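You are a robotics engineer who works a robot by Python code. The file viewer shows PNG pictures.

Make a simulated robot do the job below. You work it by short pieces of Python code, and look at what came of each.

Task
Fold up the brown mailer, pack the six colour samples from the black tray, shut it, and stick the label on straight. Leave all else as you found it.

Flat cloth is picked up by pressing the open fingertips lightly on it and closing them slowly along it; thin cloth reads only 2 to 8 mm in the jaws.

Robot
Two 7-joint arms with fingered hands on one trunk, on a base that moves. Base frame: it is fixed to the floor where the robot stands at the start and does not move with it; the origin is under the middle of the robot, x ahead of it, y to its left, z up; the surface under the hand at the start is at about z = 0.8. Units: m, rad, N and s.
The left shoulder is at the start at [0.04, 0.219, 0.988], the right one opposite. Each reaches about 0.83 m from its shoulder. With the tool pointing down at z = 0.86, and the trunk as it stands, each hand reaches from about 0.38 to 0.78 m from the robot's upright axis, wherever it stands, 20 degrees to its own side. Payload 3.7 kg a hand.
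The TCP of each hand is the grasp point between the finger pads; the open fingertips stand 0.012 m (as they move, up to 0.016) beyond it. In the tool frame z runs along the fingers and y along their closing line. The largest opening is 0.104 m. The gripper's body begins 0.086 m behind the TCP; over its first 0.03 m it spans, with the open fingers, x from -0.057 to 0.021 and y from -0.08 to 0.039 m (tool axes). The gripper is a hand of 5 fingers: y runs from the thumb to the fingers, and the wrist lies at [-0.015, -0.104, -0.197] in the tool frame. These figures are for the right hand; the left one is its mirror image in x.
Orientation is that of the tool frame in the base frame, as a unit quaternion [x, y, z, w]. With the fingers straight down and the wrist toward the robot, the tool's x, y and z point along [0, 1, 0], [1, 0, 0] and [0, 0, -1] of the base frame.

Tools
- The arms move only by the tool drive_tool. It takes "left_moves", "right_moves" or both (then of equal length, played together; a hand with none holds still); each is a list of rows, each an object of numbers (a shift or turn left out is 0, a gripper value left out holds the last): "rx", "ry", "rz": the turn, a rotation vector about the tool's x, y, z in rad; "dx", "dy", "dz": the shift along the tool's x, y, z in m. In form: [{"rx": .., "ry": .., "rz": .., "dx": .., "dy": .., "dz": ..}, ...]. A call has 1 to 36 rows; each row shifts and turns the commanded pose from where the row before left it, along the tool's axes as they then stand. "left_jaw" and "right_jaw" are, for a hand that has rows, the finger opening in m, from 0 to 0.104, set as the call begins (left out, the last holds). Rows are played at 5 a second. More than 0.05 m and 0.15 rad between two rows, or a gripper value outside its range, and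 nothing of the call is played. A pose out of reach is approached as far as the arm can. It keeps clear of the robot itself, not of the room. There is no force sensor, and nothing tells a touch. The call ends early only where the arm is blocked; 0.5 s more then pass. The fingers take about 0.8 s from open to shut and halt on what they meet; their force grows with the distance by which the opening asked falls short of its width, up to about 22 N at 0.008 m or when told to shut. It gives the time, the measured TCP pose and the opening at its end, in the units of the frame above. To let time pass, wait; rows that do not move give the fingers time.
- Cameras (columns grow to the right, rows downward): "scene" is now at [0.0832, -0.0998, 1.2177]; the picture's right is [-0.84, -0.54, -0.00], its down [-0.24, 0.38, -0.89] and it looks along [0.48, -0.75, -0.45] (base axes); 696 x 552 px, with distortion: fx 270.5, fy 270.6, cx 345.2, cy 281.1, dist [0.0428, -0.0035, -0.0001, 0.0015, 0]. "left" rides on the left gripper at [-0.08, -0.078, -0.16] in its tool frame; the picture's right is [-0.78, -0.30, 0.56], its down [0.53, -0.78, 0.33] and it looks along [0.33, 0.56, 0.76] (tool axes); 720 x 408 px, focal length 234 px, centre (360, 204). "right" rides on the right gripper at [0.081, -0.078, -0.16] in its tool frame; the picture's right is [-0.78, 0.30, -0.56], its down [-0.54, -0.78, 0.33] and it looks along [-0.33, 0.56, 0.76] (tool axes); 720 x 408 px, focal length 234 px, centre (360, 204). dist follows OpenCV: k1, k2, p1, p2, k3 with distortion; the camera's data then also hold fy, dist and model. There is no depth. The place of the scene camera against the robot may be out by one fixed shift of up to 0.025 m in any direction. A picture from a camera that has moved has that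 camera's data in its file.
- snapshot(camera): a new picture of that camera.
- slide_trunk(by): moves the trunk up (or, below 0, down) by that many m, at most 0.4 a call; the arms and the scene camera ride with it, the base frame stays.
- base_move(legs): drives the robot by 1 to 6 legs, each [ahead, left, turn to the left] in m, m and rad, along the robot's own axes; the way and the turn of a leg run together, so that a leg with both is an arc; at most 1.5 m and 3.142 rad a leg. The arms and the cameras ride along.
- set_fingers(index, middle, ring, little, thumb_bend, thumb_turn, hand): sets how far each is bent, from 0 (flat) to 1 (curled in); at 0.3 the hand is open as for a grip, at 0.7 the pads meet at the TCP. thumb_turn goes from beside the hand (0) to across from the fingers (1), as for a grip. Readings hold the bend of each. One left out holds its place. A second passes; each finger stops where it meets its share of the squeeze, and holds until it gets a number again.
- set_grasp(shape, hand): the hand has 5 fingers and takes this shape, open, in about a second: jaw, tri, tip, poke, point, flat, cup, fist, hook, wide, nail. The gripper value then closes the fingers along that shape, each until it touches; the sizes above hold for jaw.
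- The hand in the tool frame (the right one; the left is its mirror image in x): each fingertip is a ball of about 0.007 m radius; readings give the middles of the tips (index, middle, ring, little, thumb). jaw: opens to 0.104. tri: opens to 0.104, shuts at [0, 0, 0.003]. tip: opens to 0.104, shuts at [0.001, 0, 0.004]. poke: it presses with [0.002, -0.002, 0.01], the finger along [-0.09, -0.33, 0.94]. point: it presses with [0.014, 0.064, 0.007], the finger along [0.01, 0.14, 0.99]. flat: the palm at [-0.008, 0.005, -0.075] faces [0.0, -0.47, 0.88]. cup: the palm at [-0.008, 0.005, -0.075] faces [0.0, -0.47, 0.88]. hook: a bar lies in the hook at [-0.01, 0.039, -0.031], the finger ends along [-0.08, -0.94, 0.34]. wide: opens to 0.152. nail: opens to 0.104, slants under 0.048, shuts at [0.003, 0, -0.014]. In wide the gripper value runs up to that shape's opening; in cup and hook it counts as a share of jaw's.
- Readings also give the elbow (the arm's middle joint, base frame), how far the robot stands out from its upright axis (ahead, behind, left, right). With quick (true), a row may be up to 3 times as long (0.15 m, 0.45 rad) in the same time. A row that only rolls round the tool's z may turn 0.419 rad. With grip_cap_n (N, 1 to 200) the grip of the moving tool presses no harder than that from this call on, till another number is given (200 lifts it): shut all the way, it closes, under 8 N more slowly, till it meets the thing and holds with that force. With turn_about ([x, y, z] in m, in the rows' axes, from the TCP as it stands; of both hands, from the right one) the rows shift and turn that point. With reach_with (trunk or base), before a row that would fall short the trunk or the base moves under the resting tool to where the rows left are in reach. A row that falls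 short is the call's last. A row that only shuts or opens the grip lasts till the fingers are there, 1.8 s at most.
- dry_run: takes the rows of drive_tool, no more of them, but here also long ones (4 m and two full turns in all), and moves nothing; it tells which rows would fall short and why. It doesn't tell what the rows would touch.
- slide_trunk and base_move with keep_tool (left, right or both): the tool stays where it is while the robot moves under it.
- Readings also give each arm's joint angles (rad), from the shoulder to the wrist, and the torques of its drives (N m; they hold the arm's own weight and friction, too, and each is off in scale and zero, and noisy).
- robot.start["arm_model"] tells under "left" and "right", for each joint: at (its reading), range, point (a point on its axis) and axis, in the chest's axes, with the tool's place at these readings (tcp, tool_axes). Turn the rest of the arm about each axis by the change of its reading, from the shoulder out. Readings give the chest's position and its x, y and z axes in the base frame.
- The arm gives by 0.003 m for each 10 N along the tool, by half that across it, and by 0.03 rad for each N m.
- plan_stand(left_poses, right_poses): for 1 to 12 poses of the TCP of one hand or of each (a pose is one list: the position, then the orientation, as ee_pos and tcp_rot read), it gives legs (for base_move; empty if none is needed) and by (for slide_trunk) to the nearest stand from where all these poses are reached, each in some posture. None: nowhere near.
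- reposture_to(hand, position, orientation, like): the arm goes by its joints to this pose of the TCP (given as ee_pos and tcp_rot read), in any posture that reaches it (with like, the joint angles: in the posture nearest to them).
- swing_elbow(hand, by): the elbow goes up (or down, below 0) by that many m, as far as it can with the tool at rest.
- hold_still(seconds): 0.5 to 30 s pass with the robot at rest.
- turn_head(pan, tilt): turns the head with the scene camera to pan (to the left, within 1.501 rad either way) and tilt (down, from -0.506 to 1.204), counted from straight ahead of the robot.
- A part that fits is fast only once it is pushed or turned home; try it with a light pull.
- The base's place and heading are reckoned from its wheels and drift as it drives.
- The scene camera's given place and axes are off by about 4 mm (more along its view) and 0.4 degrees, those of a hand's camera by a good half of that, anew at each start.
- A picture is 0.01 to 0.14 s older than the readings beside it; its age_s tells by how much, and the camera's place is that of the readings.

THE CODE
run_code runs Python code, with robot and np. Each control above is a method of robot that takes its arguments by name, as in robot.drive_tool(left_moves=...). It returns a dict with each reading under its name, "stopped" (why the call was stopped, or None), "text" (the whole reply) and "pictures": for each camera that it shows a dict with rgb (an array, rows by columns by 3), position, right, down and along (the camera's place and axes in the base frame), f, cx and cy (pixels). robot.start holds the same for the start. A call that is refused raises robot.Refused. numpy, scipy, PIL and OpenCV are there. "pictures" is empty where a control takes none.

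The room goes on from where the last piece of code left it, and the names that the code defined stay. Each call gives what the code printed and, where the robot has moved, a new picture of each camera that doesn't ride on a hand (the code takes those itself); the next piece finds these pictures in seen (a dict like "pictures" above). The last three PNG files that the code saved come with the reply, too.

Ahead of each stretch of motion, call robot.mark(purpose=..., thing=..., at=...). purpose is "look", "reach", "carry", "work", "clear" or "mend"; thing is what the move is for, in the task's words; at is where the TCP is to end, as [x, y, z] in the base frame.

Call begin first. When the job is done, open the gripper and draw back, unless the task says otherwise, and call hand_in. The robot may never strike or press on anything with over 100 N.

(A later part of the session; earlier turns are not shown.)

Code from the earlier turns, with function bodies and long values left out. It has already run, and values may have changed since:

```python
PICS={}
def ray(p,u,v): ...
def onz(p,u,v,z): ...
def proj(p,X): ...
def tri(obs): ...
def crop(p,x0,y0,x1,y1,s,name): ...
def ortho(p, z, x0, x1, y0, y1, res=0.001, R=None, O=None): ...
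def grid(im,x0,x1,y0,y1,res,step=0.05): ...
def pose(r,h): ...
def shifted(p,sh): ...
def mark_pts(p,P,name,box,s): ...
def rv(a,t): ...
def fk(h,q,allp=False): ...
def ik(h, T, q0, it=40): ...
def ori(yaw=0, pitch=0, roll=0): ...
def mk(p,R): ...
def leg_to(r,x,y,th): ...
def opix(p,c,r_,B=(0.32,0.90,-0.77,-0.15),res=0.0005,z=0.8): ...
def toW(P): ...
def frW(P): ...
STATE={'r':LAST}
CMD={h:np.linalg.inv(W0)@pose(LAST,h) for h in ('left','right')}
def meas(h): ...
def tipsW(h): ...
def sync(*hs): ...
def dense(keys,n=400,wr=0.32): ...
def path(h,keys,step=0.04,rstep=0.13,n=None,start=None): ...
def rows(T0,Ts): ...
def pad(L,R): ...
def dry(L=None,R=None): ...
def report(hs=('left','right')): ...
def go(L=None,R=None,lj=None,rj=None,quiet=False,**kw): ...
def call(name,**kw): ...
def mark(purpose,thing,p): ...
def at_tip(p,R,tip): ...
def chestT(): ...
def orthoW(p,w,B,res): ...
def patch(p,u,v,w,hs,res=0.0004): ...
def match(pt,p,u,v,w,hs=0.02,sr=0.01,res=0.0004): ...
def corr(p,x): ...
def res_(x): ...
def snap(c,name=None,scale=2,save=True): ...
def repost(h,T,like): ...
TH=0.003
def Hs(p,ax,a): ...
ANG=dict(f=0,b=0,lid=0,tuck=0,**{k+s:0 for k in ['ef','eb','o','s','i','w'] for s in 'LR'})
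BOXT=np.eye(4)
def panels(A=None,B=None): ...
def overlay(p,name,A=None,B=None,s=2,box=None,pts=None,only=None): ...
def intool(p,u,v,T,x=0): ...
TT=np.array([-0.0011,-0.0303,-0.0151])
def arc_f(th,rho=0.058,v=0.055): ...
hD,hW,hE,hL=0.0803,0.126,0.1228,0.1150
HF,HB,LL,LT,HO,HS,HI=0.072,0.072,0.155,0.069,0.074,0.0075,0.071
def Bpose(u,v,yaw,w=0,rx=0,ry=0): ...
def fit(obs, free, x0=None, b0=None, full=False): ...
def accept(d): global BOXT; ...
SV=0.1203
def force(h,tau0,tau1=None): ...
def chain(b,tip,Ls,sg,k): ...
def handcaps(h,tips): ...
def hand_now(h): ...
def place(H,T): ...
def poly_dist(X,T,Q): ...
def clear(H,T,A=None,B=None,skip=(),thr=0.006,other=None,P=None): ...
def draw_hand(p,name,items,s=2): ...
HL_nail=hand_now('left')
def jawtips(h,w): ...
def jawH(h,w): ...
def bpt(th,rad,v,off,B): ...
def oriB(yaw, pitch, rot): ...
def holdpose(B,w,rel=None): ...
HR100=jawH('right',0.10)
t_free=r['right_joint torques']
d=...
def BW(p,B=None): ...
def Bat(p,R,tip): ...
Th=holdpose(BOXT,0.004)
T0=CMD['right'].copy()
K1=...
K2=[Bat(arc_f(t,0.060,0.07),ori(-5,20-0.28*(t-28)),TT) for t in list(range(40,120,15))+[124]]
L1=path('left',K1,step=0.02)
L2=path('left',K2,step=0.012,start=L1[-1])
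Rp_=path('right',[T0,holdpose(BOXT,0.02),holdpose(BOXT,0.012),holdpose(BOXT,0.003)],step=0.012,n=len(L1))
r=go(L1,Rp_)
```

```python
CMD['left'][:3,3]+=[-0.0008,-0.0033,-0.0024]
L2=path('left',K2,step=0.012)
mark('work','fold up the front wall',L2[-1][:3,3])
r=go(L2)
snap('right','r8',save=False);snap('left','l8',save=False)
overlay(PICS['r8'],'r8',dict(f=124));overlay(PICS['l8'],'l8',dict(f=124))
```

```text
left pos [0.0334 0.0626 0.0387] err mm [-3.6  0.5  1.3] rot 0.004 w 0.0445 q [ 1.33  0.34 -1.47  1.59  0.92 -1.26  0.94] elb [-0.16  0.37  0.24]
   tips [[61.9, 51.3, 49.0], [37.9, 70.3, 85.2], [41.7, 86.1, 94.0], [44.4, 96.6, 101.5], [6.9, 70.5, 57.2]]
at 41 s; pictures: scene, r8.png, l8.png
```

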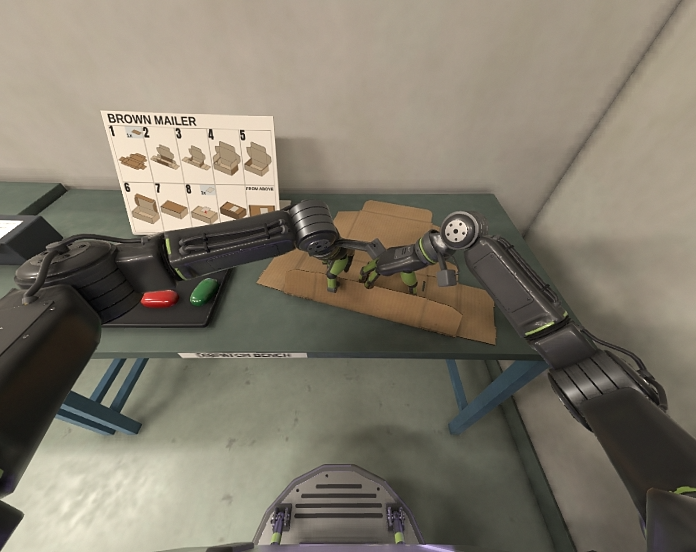

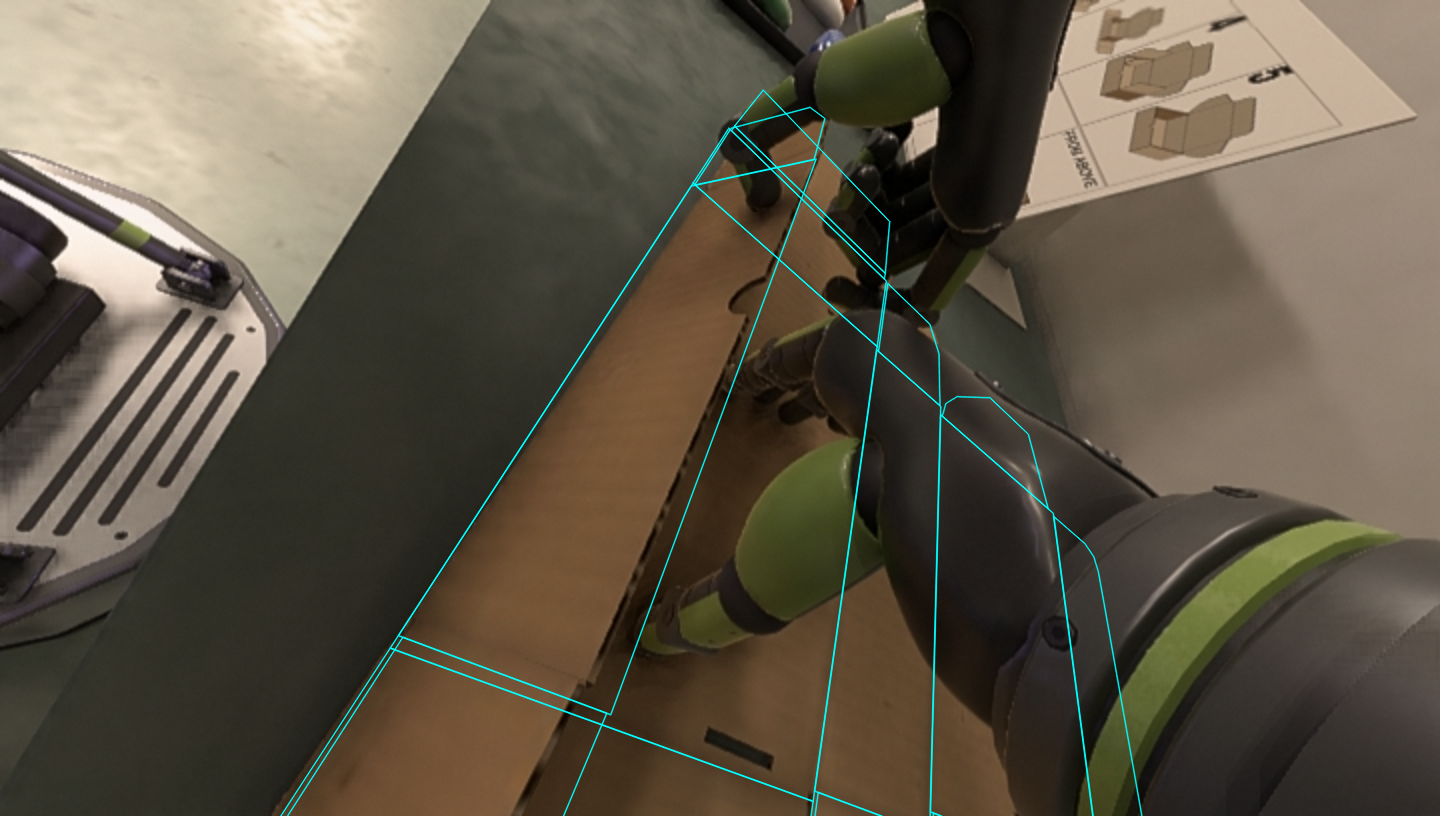

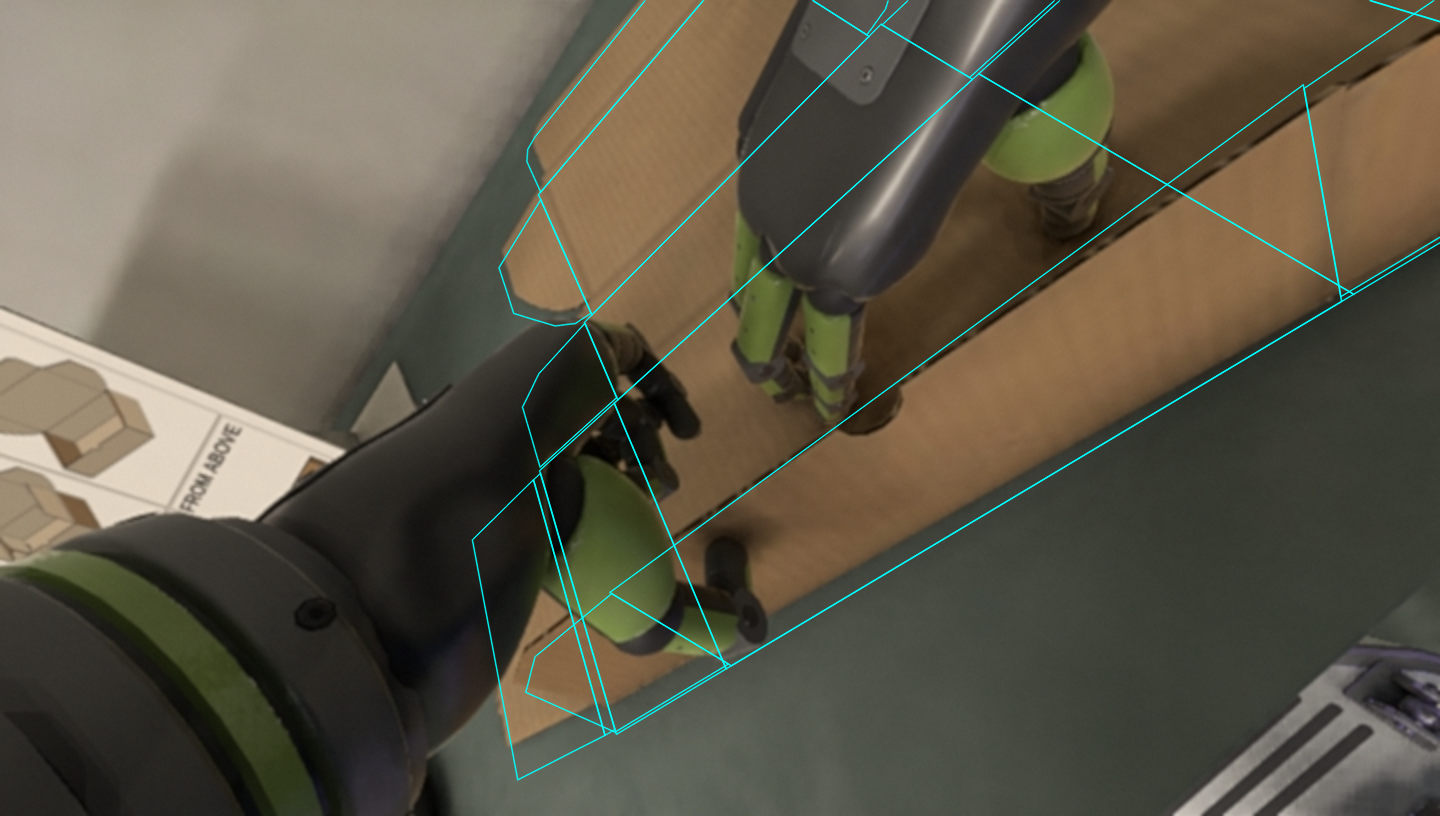

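```python
d=fit([('r8','base',(0.0265,-SV,TH),708,735),('r8','base',(0.0585,-SV,TH),772,760),('r8','f',(-hD-HF,-hE),594,684),('r8','f',(-hD-HF,-0.01),750,315),('r8','f',(-hD-HF,0.01),769,277),('l8','f',(-hD-HF,-0.01),899,384),('l8','f',(-hD-HF,0.01),842,425),('l8','f',(-hD-HF,-hE),1336,83),('l8','iL',(-0.0745,0.2785),509,746)],['u','v','yaw','f'],dict(f=120))
accept(d);tl=STATE['r']['left_joint torques']
mark('clear','front wall',BW([-0.07,0.07,0.05]))
r=go(path('left',[Bat(arc_f(105,0.060,0.07),ori(-5,-3),TT),Bat(arc_f(80,0.060,0.07),ori(-5,0),TT)],step=0.012));print(-force('left',tl))
snap('right','r9',save=False);snap('left','l9',save=False)
overlay(PICS['r9'],'r9',dict(f=90));overlay(PICS['l9'],'l9',dict(f=90))
```

```text
{'u': 0.0508, 'v': -0.0105, 'yaw': -15.7709, 'f': 115.83} res [ 2.1  3.1  3.   5.1 -1.1  1.2  0.5  1.4 -1.3  2.7 -2.2  3.5 -1.8  2.
 -0.   4.2 -0.9  2.9]
left pos [0.0024 0.0747 0.0456] err mm [-0.7  0.7  1.6] rot 0.006 w 0.0452 q [ 1.31  0.46 -1.49  1.85  0.78 -1.24  1.07] elb [-0.18  0.41  0.24]
   tips [[29.2, 63.0, 59.5], [1.9, 84.3, 91.9], [5.2, 100.4, 100.5], [7.5, 111.2, 107.8], [-27.6, 85.1, 60.6]]
[ 0.6056 -1.2612  1.7573]
at 43 s; pictures: scene, r9.png, l9.png
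```

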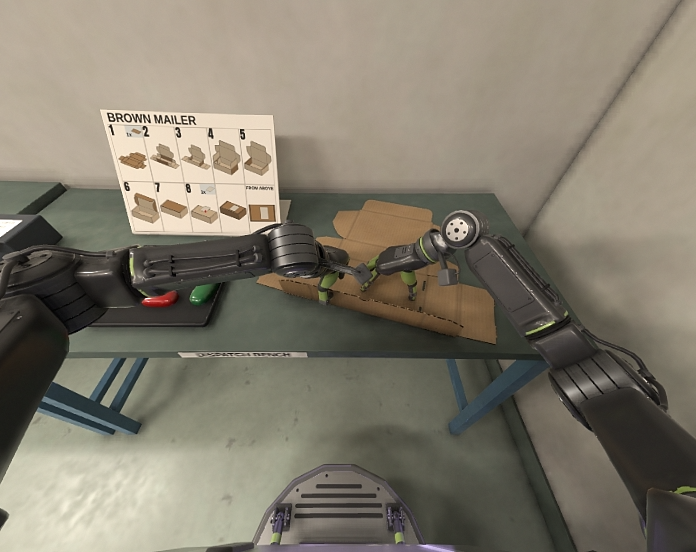

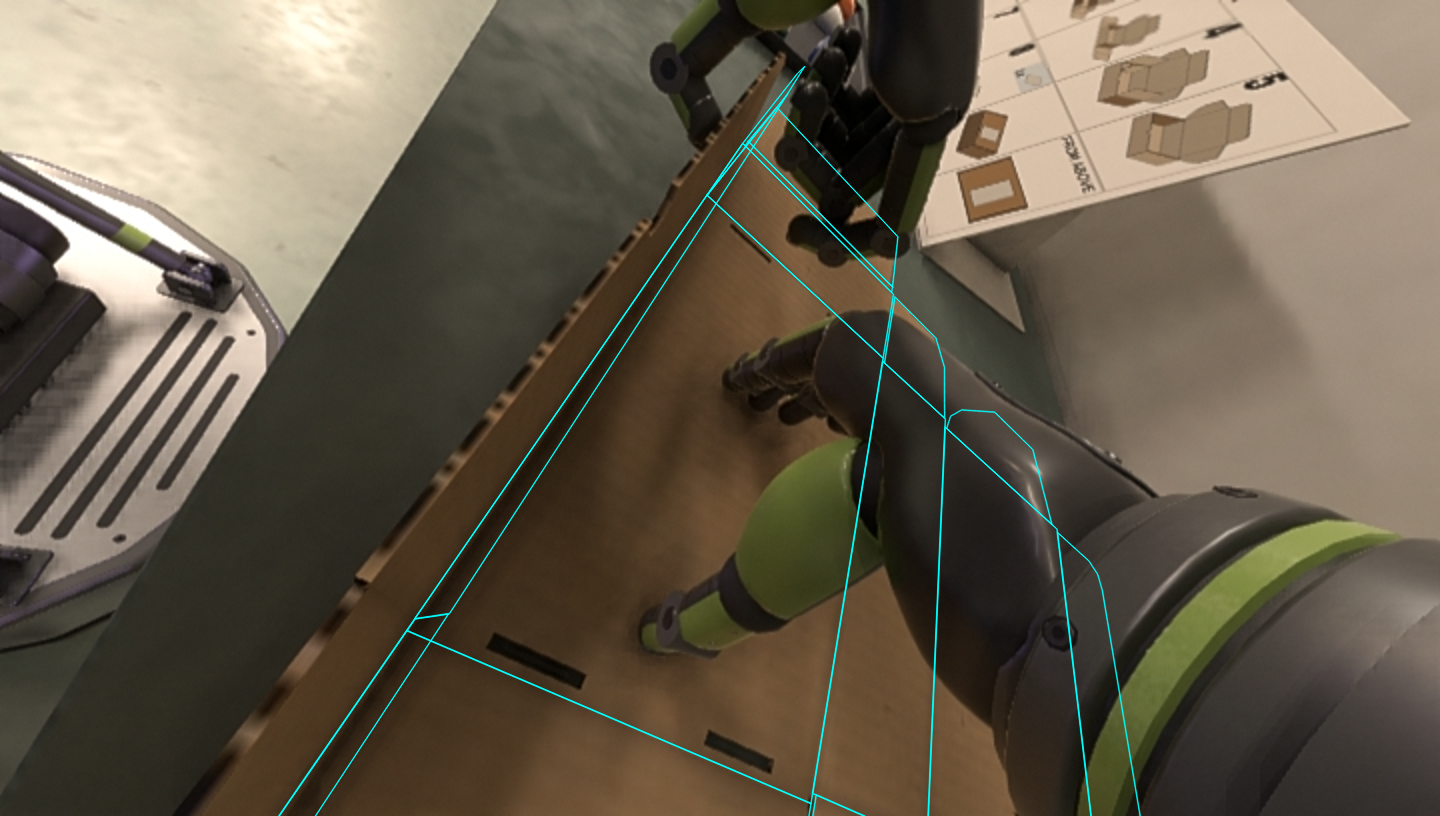

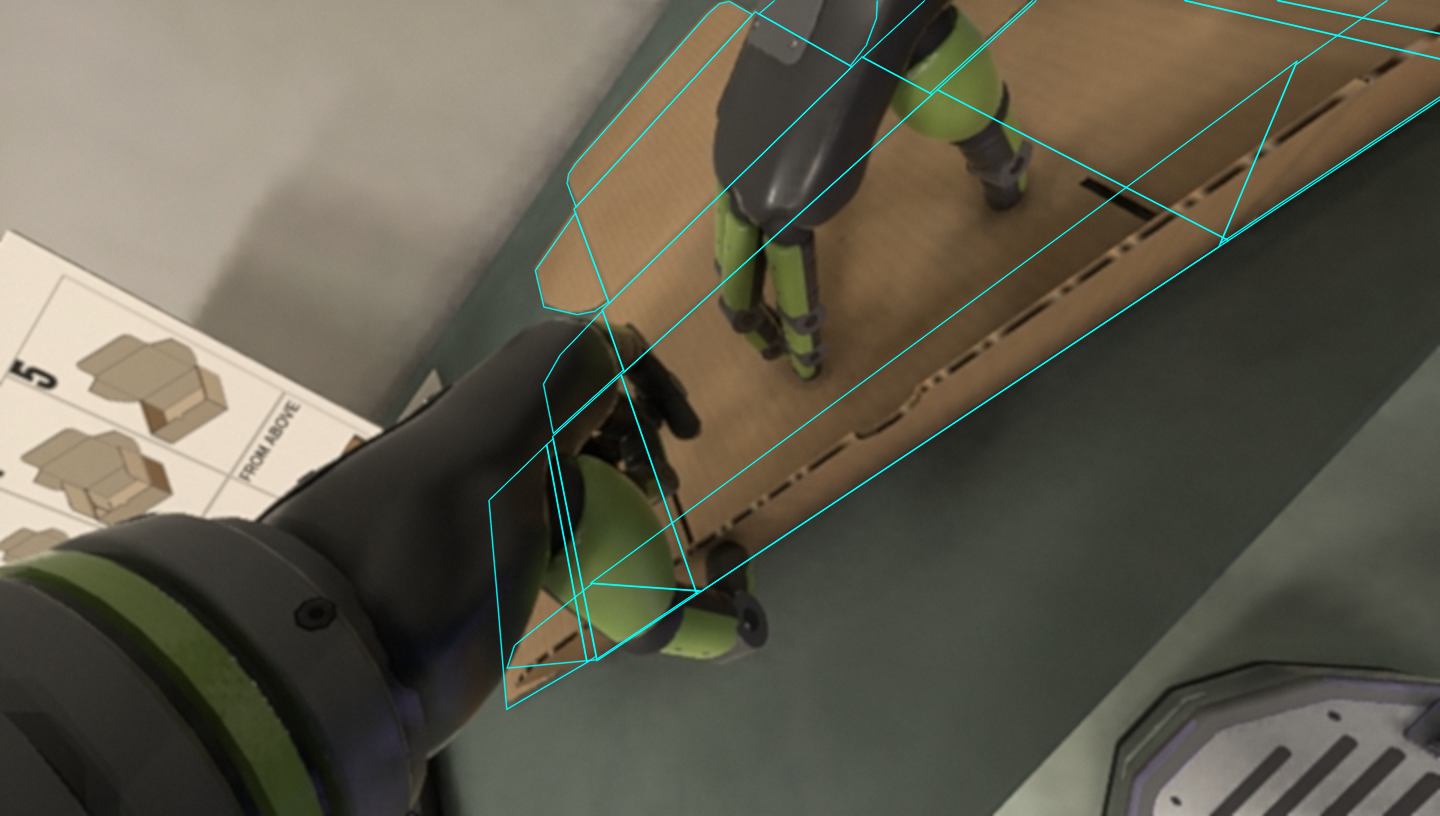

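```python
r=go(path('left',[Bat(arc_f(50,0.060,0.07),ori(-5,8),TT)],step=0.012))
snap('right','r10',save=False);snap('left','l10',save=False)
overlay(PICS['r10'],'r10',dict(f=62));overlay(PICS['l10'],'l10',dict(f=62))
```

```text
left pos [-0.0202  0.0808  0.0326] err mm [0.2 0.2 1.3] rot 0.005 w 0.0442 q [ 1.22  0.54 -1.52  2.02  0.52 -1.24  1.21] elb [-0.19  0.43  0.22]
   tips [[4.5, 69.9, 50.4], [-26.8, 92.5, 78.0], [-24.6, 109.1, 86.1], [-23.3, 120.1, 93.1], [-50.5, 91.3, 42.5]]
at 44 s; pictures: scene, r10.png, l10.png
```

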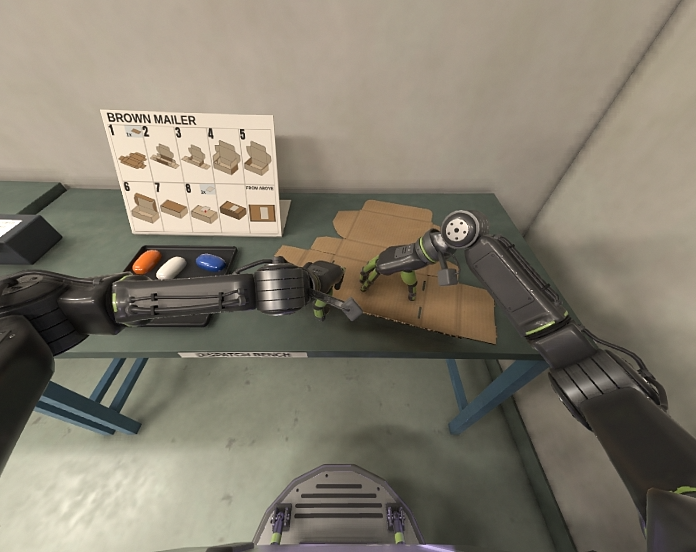

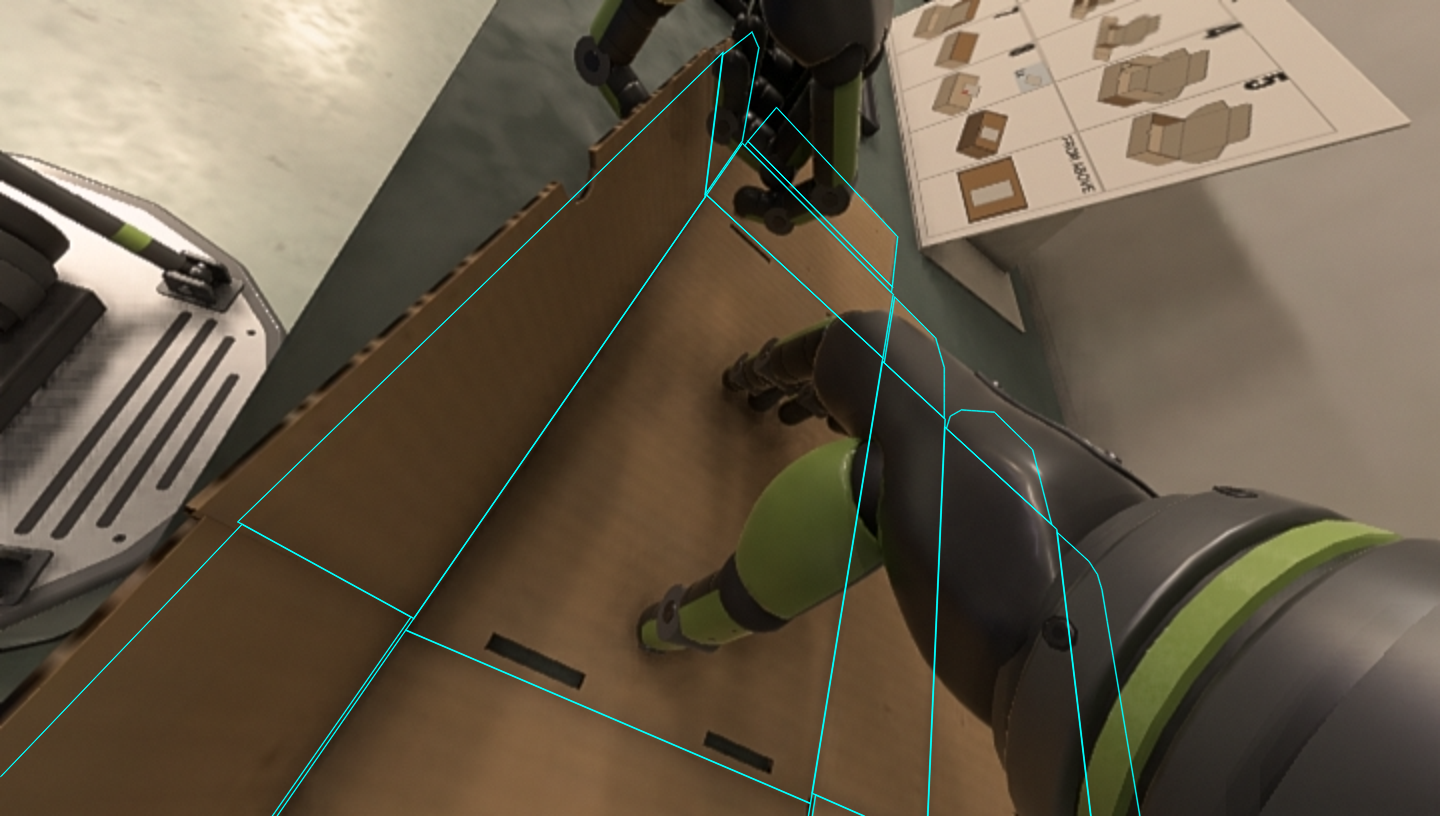

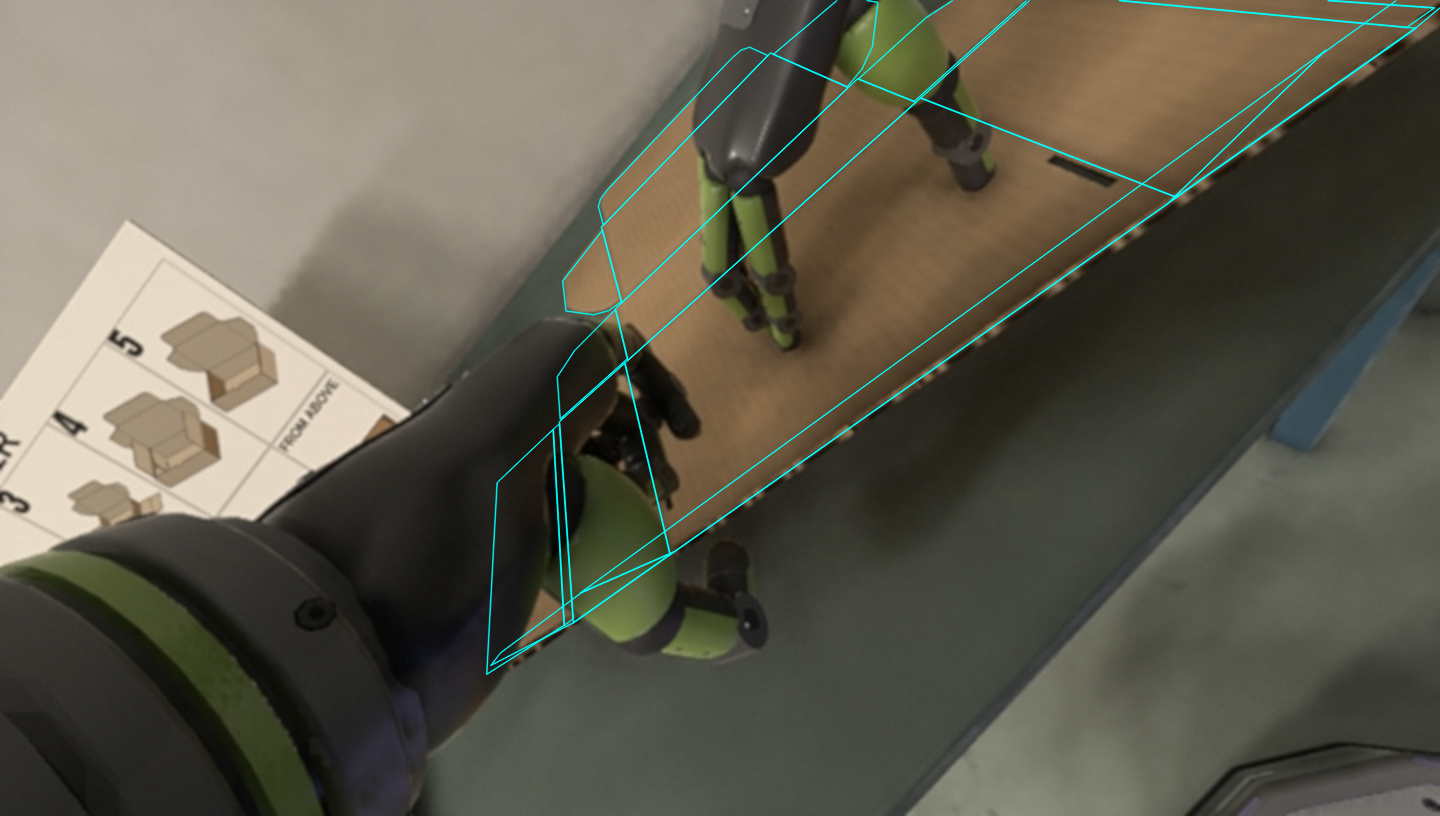

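```python
# hinges lie on the inner face
import inspect
def panels(A=None,B=None):
    a=dict(ANG);a.update(A or {});B=BOXT if B is None else B;m=TH;P={}
    def add(n,T,pts):P[n]=(T,np.array([[x,y,TH/2,1] for x,y in pts])@T.T[:,:3])
    add('base',B,[(-hD,-hW),(hD,-hW),(hD,hW),(-hD,hW)])
    F=B@Hs([-hD,0,m],[0,1,0],a['f']);add('f',F,[(-hD,-hE),(-hD-HF,-hE),(-hD-HF,hE),(-hD,hE)])
    K=B@Hs([hD,0,m],[0,-1,0],a['b']);add('b',K,[(hD,-hE),(hD+HB,-hE),(hD+HB,hE),(hD,hE)])
    u1=hD+HB;L=K@Hs([u1,0,m],[0,-1,0],a['lid']);u2=u1+LL;add('lid',L,[(u1,-hL),(u2,-hL),(u2,hL),(u1,hL)])
    add('tuck',L@Hs([u2,0,m],[0,-1,0],a['tuck']),[(u2,-0.112),(u2+0.052,-0.112),(u2+0.065,-0.106),(u2+LT,-0.094),(u2+LT,0.094),(u2+0.065,0.106),(u2+0.052,0.112),(u2,0.112)])
    for s,g in (('L',1),('R',-1)):
        for n,T,d in (('ef',F,-1),('eb',K,1)):
            add(n+s,T@Hs([0,g*hE,m],[g,0,0],a[n+s]),[(d*(hD+0.002),g*hE),(d*(hD+0.003),g*(hE+0.075)),(d*(hD+0.054),g*(hE+0.075)),(d*(hD+0.067),g*(hE+0.051)),(d*(hD+0.070),g*hE)])
        O=B@Hs([0,g*hW,m],[g,0,0],a['o'+s]);v1=hW+HO;add('o'+s,O,[(-hD,g*hW),(-hD,g*v1),(hD,g*v1),(hD,g*hW)])
        S=O@Hs([0,g*v1,TH/2],[g,0,0],a['s'+s]);v2=v1+HS;add('s'+s,S,[(-0.077,g*v1),(-0.077,g*v2),(0.077,g*v2),(0.077,g*v1)])
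        I=S@Hs([0,g*v2,TH/2],[g,0,0],a['i'+s]);v3=v2+HI;add('i'+s,I,[(-0.077,g*v2),(-0.0737,g*v3),(0.0737,g*v3),(0.077,g*v2)])
        add('w'+s,L@Hs([0,g*hL,m],[g,0,0],a['w'+s]),[(u1+0.002,g*hL),(u1+0.006,g*(hL+0.015)),(u1+0.02,g*(hL+0.032)),(u1+0.067,g*(hL+0.064)),(u1+0.126,g*(hL+0.064)),(u2-0.008,g*hL)])
    return P
d=fit([('r10','base',(-0.0585,-SV,TH),490,641),('r10','base',(-0.0265,-SV,TH),582,682),('r10','base',(0.0265,-SV,TH),708,738),('r10','base',(0.0585,-SV,TH),771,766),('r10','f',(-hD-HF,-hE),190,511),('r10','f',(-hD-HF,-0.01),559,182),('r10','f',(-hD-HF,0.01),593,149),('l10','base',(-0.0585,-SV,TH),1113,182),('l10','base',(-0.0265,-SV,TH),1050,160)],['u','v','yaw','f'],dict(f=54))
accept(d)
BT=Bpose(-0.03,0.005,0)
pull=mk([-0.0745,-0.012,0],ori(87))
H96=hand_now('right')
Ta=CMD['right'].copy();Ta[2,3]=0.016
RK=[Ta,holdpose(BOXT,0.016,mk([-0.06,-0.015,0],ori(87))),holdpose(BOXT,0.0155,pull),holdpose(Bpose(0.01,-0.002,-7),0.0155,pull),holdpose(BT,0.0155,pull)]
LK=[Bat([-0.135,0.10,0.10],ori(-5,8),TT),at_tip([-0.13,0.14,0.115],ori(-30,8),TT),at_tip([-0.175,0.13,0.115],ori(-30,8),TT)]
Rp_=path('right',RK,step=0.015,rstep=0.06);Lp=path('left',LK,n=7);Lp,Rp_=pad(Lp,Rp_)
for a,b in zip(Lp,Rp_):print(clear(HL_nail,a,other=(H96,b)),end='')
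print(clear(H96,RK[2],thr=0.004));dry(Lp,Rp_)
```

```text
{'u': 0.0498, 'v': -0.0108, 'yaw': -15.4485, 'f': 57.8721} res [-1.1  0.9 -0.7  0.6  0.4  0.6  1.7  0.9  0.4 -0.1  0.8 -3.2 -0.4 -1.
 -1.   0.1 -0.8 -1.4]
{'t2-f': 1}{}{}{}{}{}{}{}{}{}{}{}{'i2-base': 3, 'm2-base': 2, 't2-base': 4, 'i2-f': 0, 't2-f': 1}
left hand would fall short: row 7 (row 7: joint 4 at its end (1 is at the shoulder); short by 0.01 m and 0.0 rad; the last pose is in reach with the trunk moved by 0.05 m; with reach_with the robot looks for a place from which the rows are in reach)
left fingertips at the last pose, as now bent (base frame): [[0.283, -0.434, 0.925], [0.263, -0.4, 0.952], [0.271, -0.386, 0.96], [0.277, -0.377, 0.967], [0.241, -0.393, 0.917]]
right fingertips at the last pose, as now bent (base frame): [[0.288, -0.487, 0.814], [0.304, -0.493, 0.813], [0.321, -0.496, 0.817], [0.334, -0.502, 0.835], [0.26, -0.597, 0.815]]
at 44 s; pictures: scene
```

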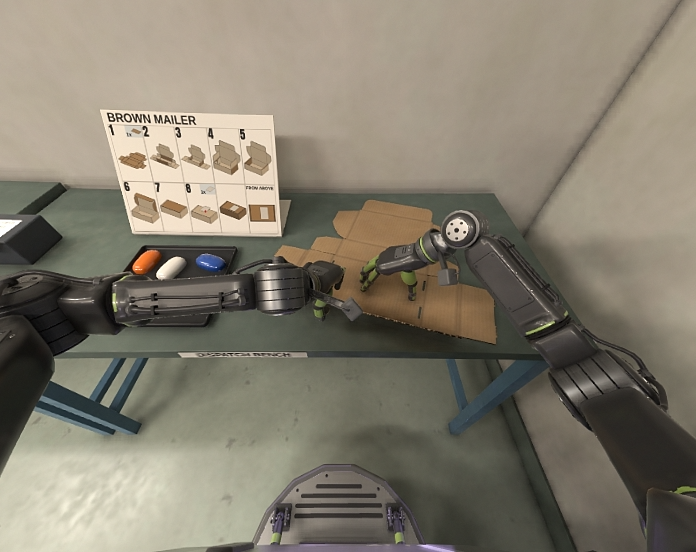

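```python
LK=[Bat([-0.138,0.075,0.062],ori(-5,8),TT),Bat([-0.135,0.10,0.095],ori(-5,8),TT),at_tip([-0.11,0.12,0.105],ori(-20,6),TT),at_tip([-0.135,0.10,0.10],ori(-15,6),TT)]
Lp=path('left',LK,n=8);Lp,Rp_=pad(Lp,Rp_)
print([clear(HL_nail,a,other=(H96,b)) for a,b in zip(Lp,Rp_)])
r=dry(Lp,Rp_)
if 'every row' in r['text']:
    mark('mend','draw the blank back into reach',RK[-1][:3,3])
    r=go(Lp,Rp_);accept(dict(u=-0.03,v=0.005,yaw=0))
    snap('right','r11',save=False);snap('left','l11',save=False)
    overlay(PICS['r11'],'r11');overlay(PICS['l11'],'l11')
```

```text
[{}, {}, {}, {}, {}, {}, {}, {}, {}, {}, {}, {}]
every row is in reach
left fingertips at the last pose, as now bent (base frame): [[0.324, -0.46, 0.907], [0.297, -0.434, 0.937], [0.301, -0.418, 0.944], [0.305, -0.407, 0.951], [0.272, -0.432, 0.902]]
right fingertips at the last pose, as now bent (base frame): [[0.288, -0.487, 0.814], [0.304, -0.493, 0.813], [0.321, -0.496, 0.817], [0.334, -0.502, 0.835], [0.26, -0.597, 0.815]]
left pos [-0.1063  0.0917  0.0885] err mm [-2.2 -1.2  0.4] rot 0.01 w 0.0438 q [ 1.3   0.54 -1.48  2.36  0.61 -1.61  1.44] elb [-0.19  0.43  0.24]
   tips [[-80.1, 83.2, 105.5], [-112.6, 102.6, 134.1], [-111.8, 119.2, 142.3], [-111.4, 130.3, 149.4], [-137.1, 99.1, 99.4]]
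right pos [-0.1063 -0.007   0.0154] err mm [-1.8 -0.  -0.1] rot 0.007 w 0.0959 q [ 0.6   0.58 -0.69  2.    1.25 -1.45 -0.52] elb [-0.27 -0.32  0.1 ]
   tips [[-110.8, 50.1, 11.9], [-92.5, 49.2, 11.5], [-75.1, 48.6, 14.7], [-60.1, 45.8, 33.1], [-109.3, -64.3, 13.4]]
at 48 s; pictures: scene, r11.png, l11.png
```

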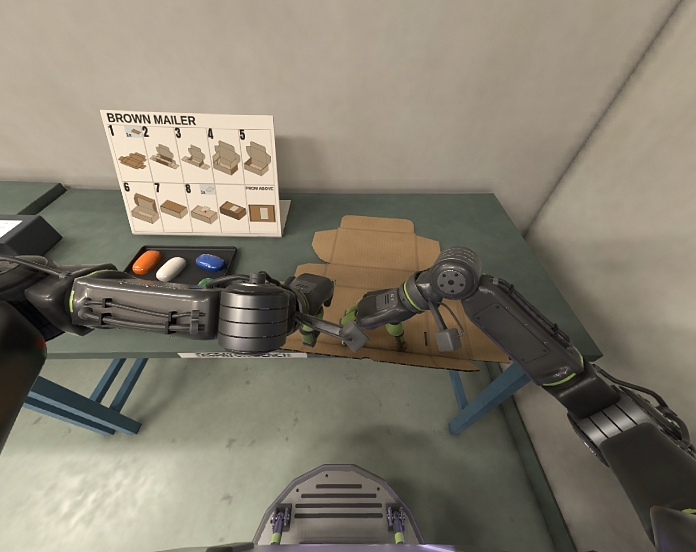

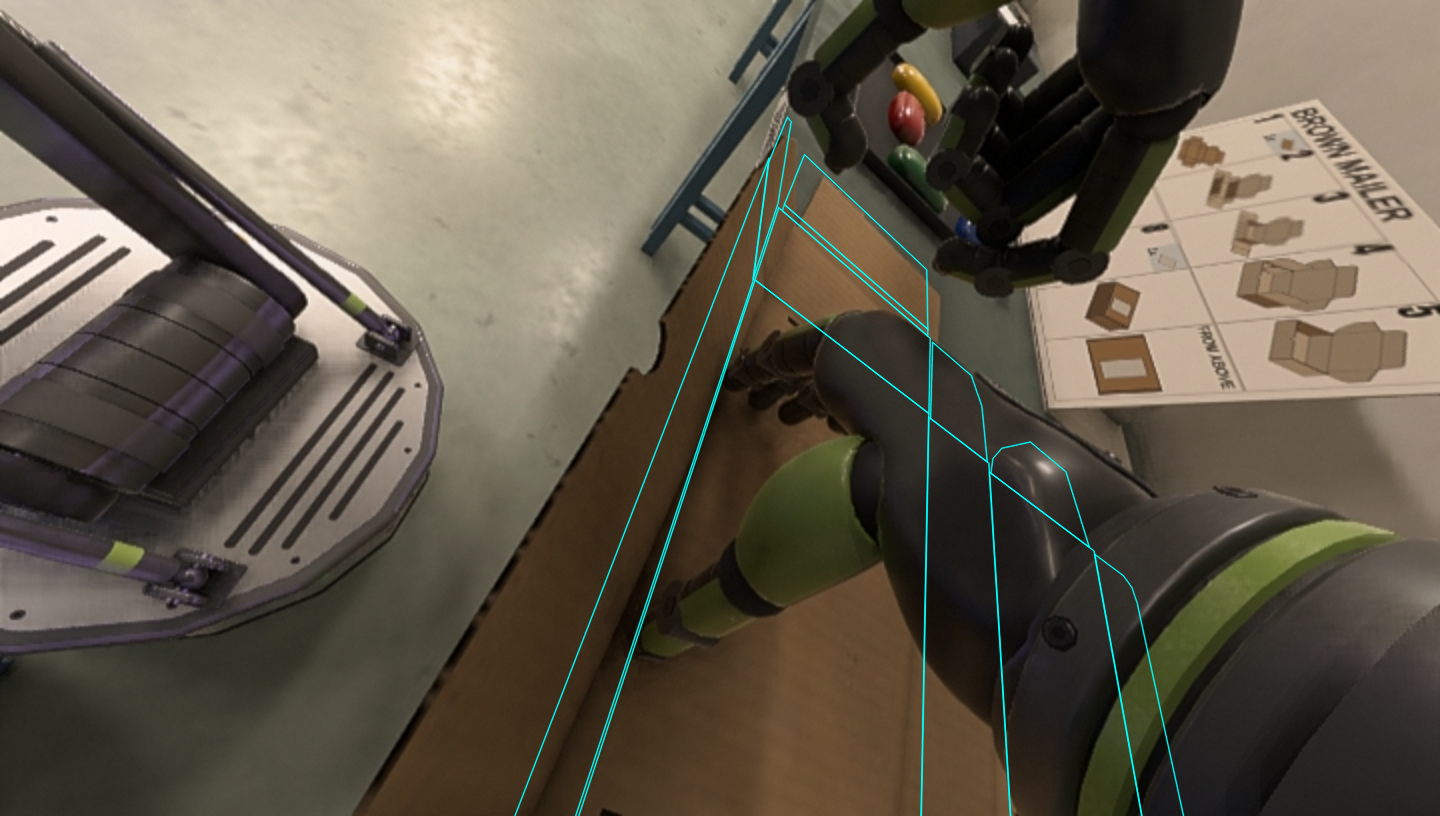

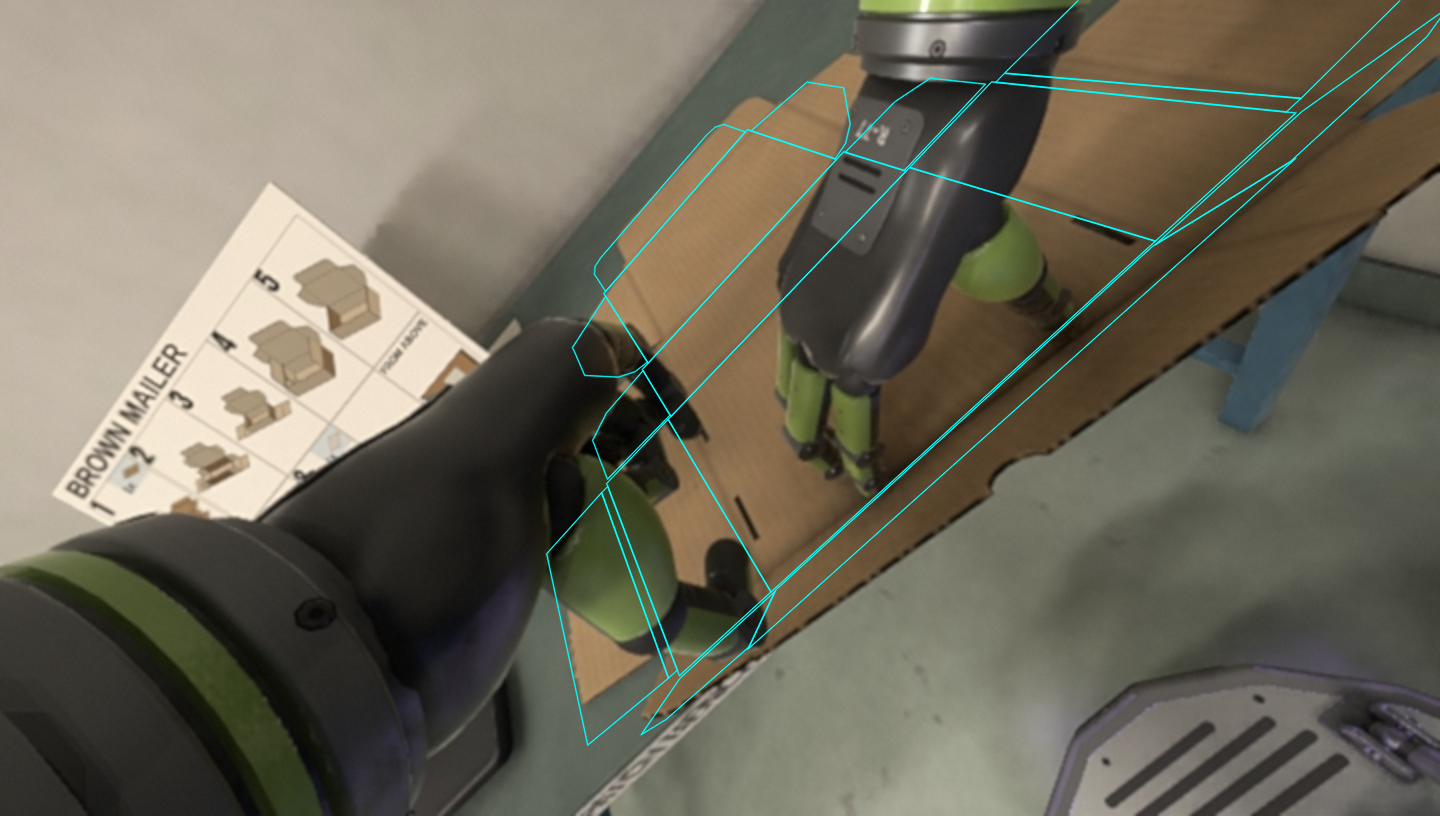

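```python
d=fit([('l11','base',(-0.0585,-SV,TH),1134,242),('l11','base',(-0.0265,-SV,TH),1074,219),('l11','base',(-0.0585,SV,TH),757,538),('l11','base',(-0.0265,SV,TH),738,498),('l11','f',(-hD-HF,-hE),1386,213),('l11','f',(-hD-HF,-0.01),1044,456),('l11','f',(-hD-HF,0.01),992,497),('l11','iL',(-0.0737,0.2785),584,702),('r11','f',(-hD-HF,-0.01),633,368),('r11','f',(-hD-HF,0.01),661,320),('r11','iL',(-0.0737,0.2785),826,177)],['u','v','yaw','f'],dict(f=54))
accept(d)
HB_rel=mk([0.027,-0.078,0.0],ori(90))
Th=holdpose(BOXT,0.002)
def arc_f(th,rho=0.058,v=0.055,off=0.010):
    t=np.radians(th);return np.array([-hD-rho*np.cos(t)-off*np.sin(t),v,TH+rho*np.sin(t)-off*np.cos(t)])
Rp_=path('right',[holdpose(BOXT,0.02,mk([-0.04,-0.02,0],ori(88))),holdpose(BOXT,0.018),holdpose(BOXT,0.011),Th],step=0.02)
K1=[Bat([-0.145,0.045,0.075],ori(-5,8),TT),Bat(arc_f(44,0.062,0.036),ori(-5,10),TT)]
Lp=path('left',K1,n=len(Rp_))
ths=[60,80,100,120,140,155,168,176]
K2=[Bat(arc_f(t,0.061,0.036),ori(-5,np.interp(t,[44,120,176],[10,-7,-4])),TT) for t in ths]
print([clear(HL_nail,a,other=(H96,b)) for a,b in zip(Lp,Rp_)])
for t,T in zip(ths,K2):print(t,clear(HL_nail,T,dict(f=t),other=(H96,Th)),clear(H96,holdpose(BOXT,0.0135),dict(f=t),skip=('i2','m2','r2','t2')))
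r=dry(Lp,Rp_)
if 'every row' in r['text']:
    mark('reach','mailer floor and front wall',K1[-1][:3,3])
    r=go(Lp,Rp_);print(force('right',t_free))
    snap('right','r12',save=False);snap('left','l12',save=False)
    overlay(PICS['r12'],'r12');overlay(PICS['l12'],'l12')
```

```text
{'u': -0.0338, 'v': -0.0034, 'yaw': -5.598, 'f': 47.0213} res [-0.3 -1.3  0.1 -1.9 -1.6 -0.2 -2.5 -1.1  0.  -0.6 -0.7 -0.5  0.3 -3.3
 -1.6  0.1 -1.2 -3.7 -1.9 -0.7 -0.5 -0.5]
[{}, {}, {}, {}, {}, {'t2-f': 1}, {'t2-f': 3}]
60 {'t2-f': 0} {'i2-table': 4, 'm2-table': 3, 'r2-table': 6, 't2-table': 5}
80 {'t2-f': 0} {'i2-table': 4, 'm2-table': 3, 'r2-table': 6, 't2-table': 5}
100 {'t2-f': 1} {'i2-table': 4, 'm2-table': 3, 'r2-table': 6, 't2-table': 5}
120 {'t2-f': 1} {'i2-table': 4, 'm2-table': 3, 'r2-table': 6, 't2-table': 5}
140 {'t2-f': 1} {'i2-table': 4, 'm2-table': 3, 'r2-table': 6, 't2-table': 5}
155 {'t2-f': 1} {'i2-table': 4, 'm2-table': 3, 'r2-table': 6, 't2-table': 5}
168 {'t2-f': 1} {'i2-table': 4, 'm2-table': 3, 'r2-table': 6, 't2-table': 5}
176 {'i1-base': 6, 'i2-base': 2, 't2-f': 1, 'i2-table': 5} {'i2-table': 4, 'm2-table': 3, 'r2-table': 6, 't2-table': 5}
every row is in reach
left fingertips at the last pose, as now bent (base frame): [[0.286, -0.503, 0.851], [0.256, -0.478, 0.877], [0.258, -0.461, 0.884], [0.261, -0.45, 0.891], [0.233, -0.478, 0.841]]
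right fingertips at the last pose, as now bent (base frame): [[0.358, -0.583, 0.801], [0.375, -0.59, 0.8], [0.391, -0.594, 0.804], [0.405, -0.601, 0.822], [0.326, -0.694, 0.802]]
left pos [-0.132   0.0408  0.0298] err mm [-2.6  0.3  0.5] rot 0.008 w 0.0438 q [ 1.19  0.3  -1.7   2.27  0.32 -1.74  1.67] elb [-0.17  0.36  0.2 ]
   tips [[-106.5, 34.5, 48.6], [-142.1, 51.7, 74.7], [-143.1, 68.4, 82.7], [-144.1, 79.6, 89.6], [-164.0, 45.9, 38.6]]
right pos [-0.0137 -0.0836  0.0097] err mm [0.8 0.  7.7] rot 0.028 w 0.1002 q [ 0.7   0.63 -0.6   1.63  1.39 -1.45 -0.85] elb [-0.26 -0.33  0.12]
   tips [[-14.5, -25.8, 7.1], [1.8, -27.5, 8.8], [19.6, -29.3, 10.8], [34.1, -33.0, 29.5], [-18.8, -140.7, 6.4]]
[  3.2675  -2.1783 -18.1572]
at 50 s; pictures: scene, r12.png, l12.png
```

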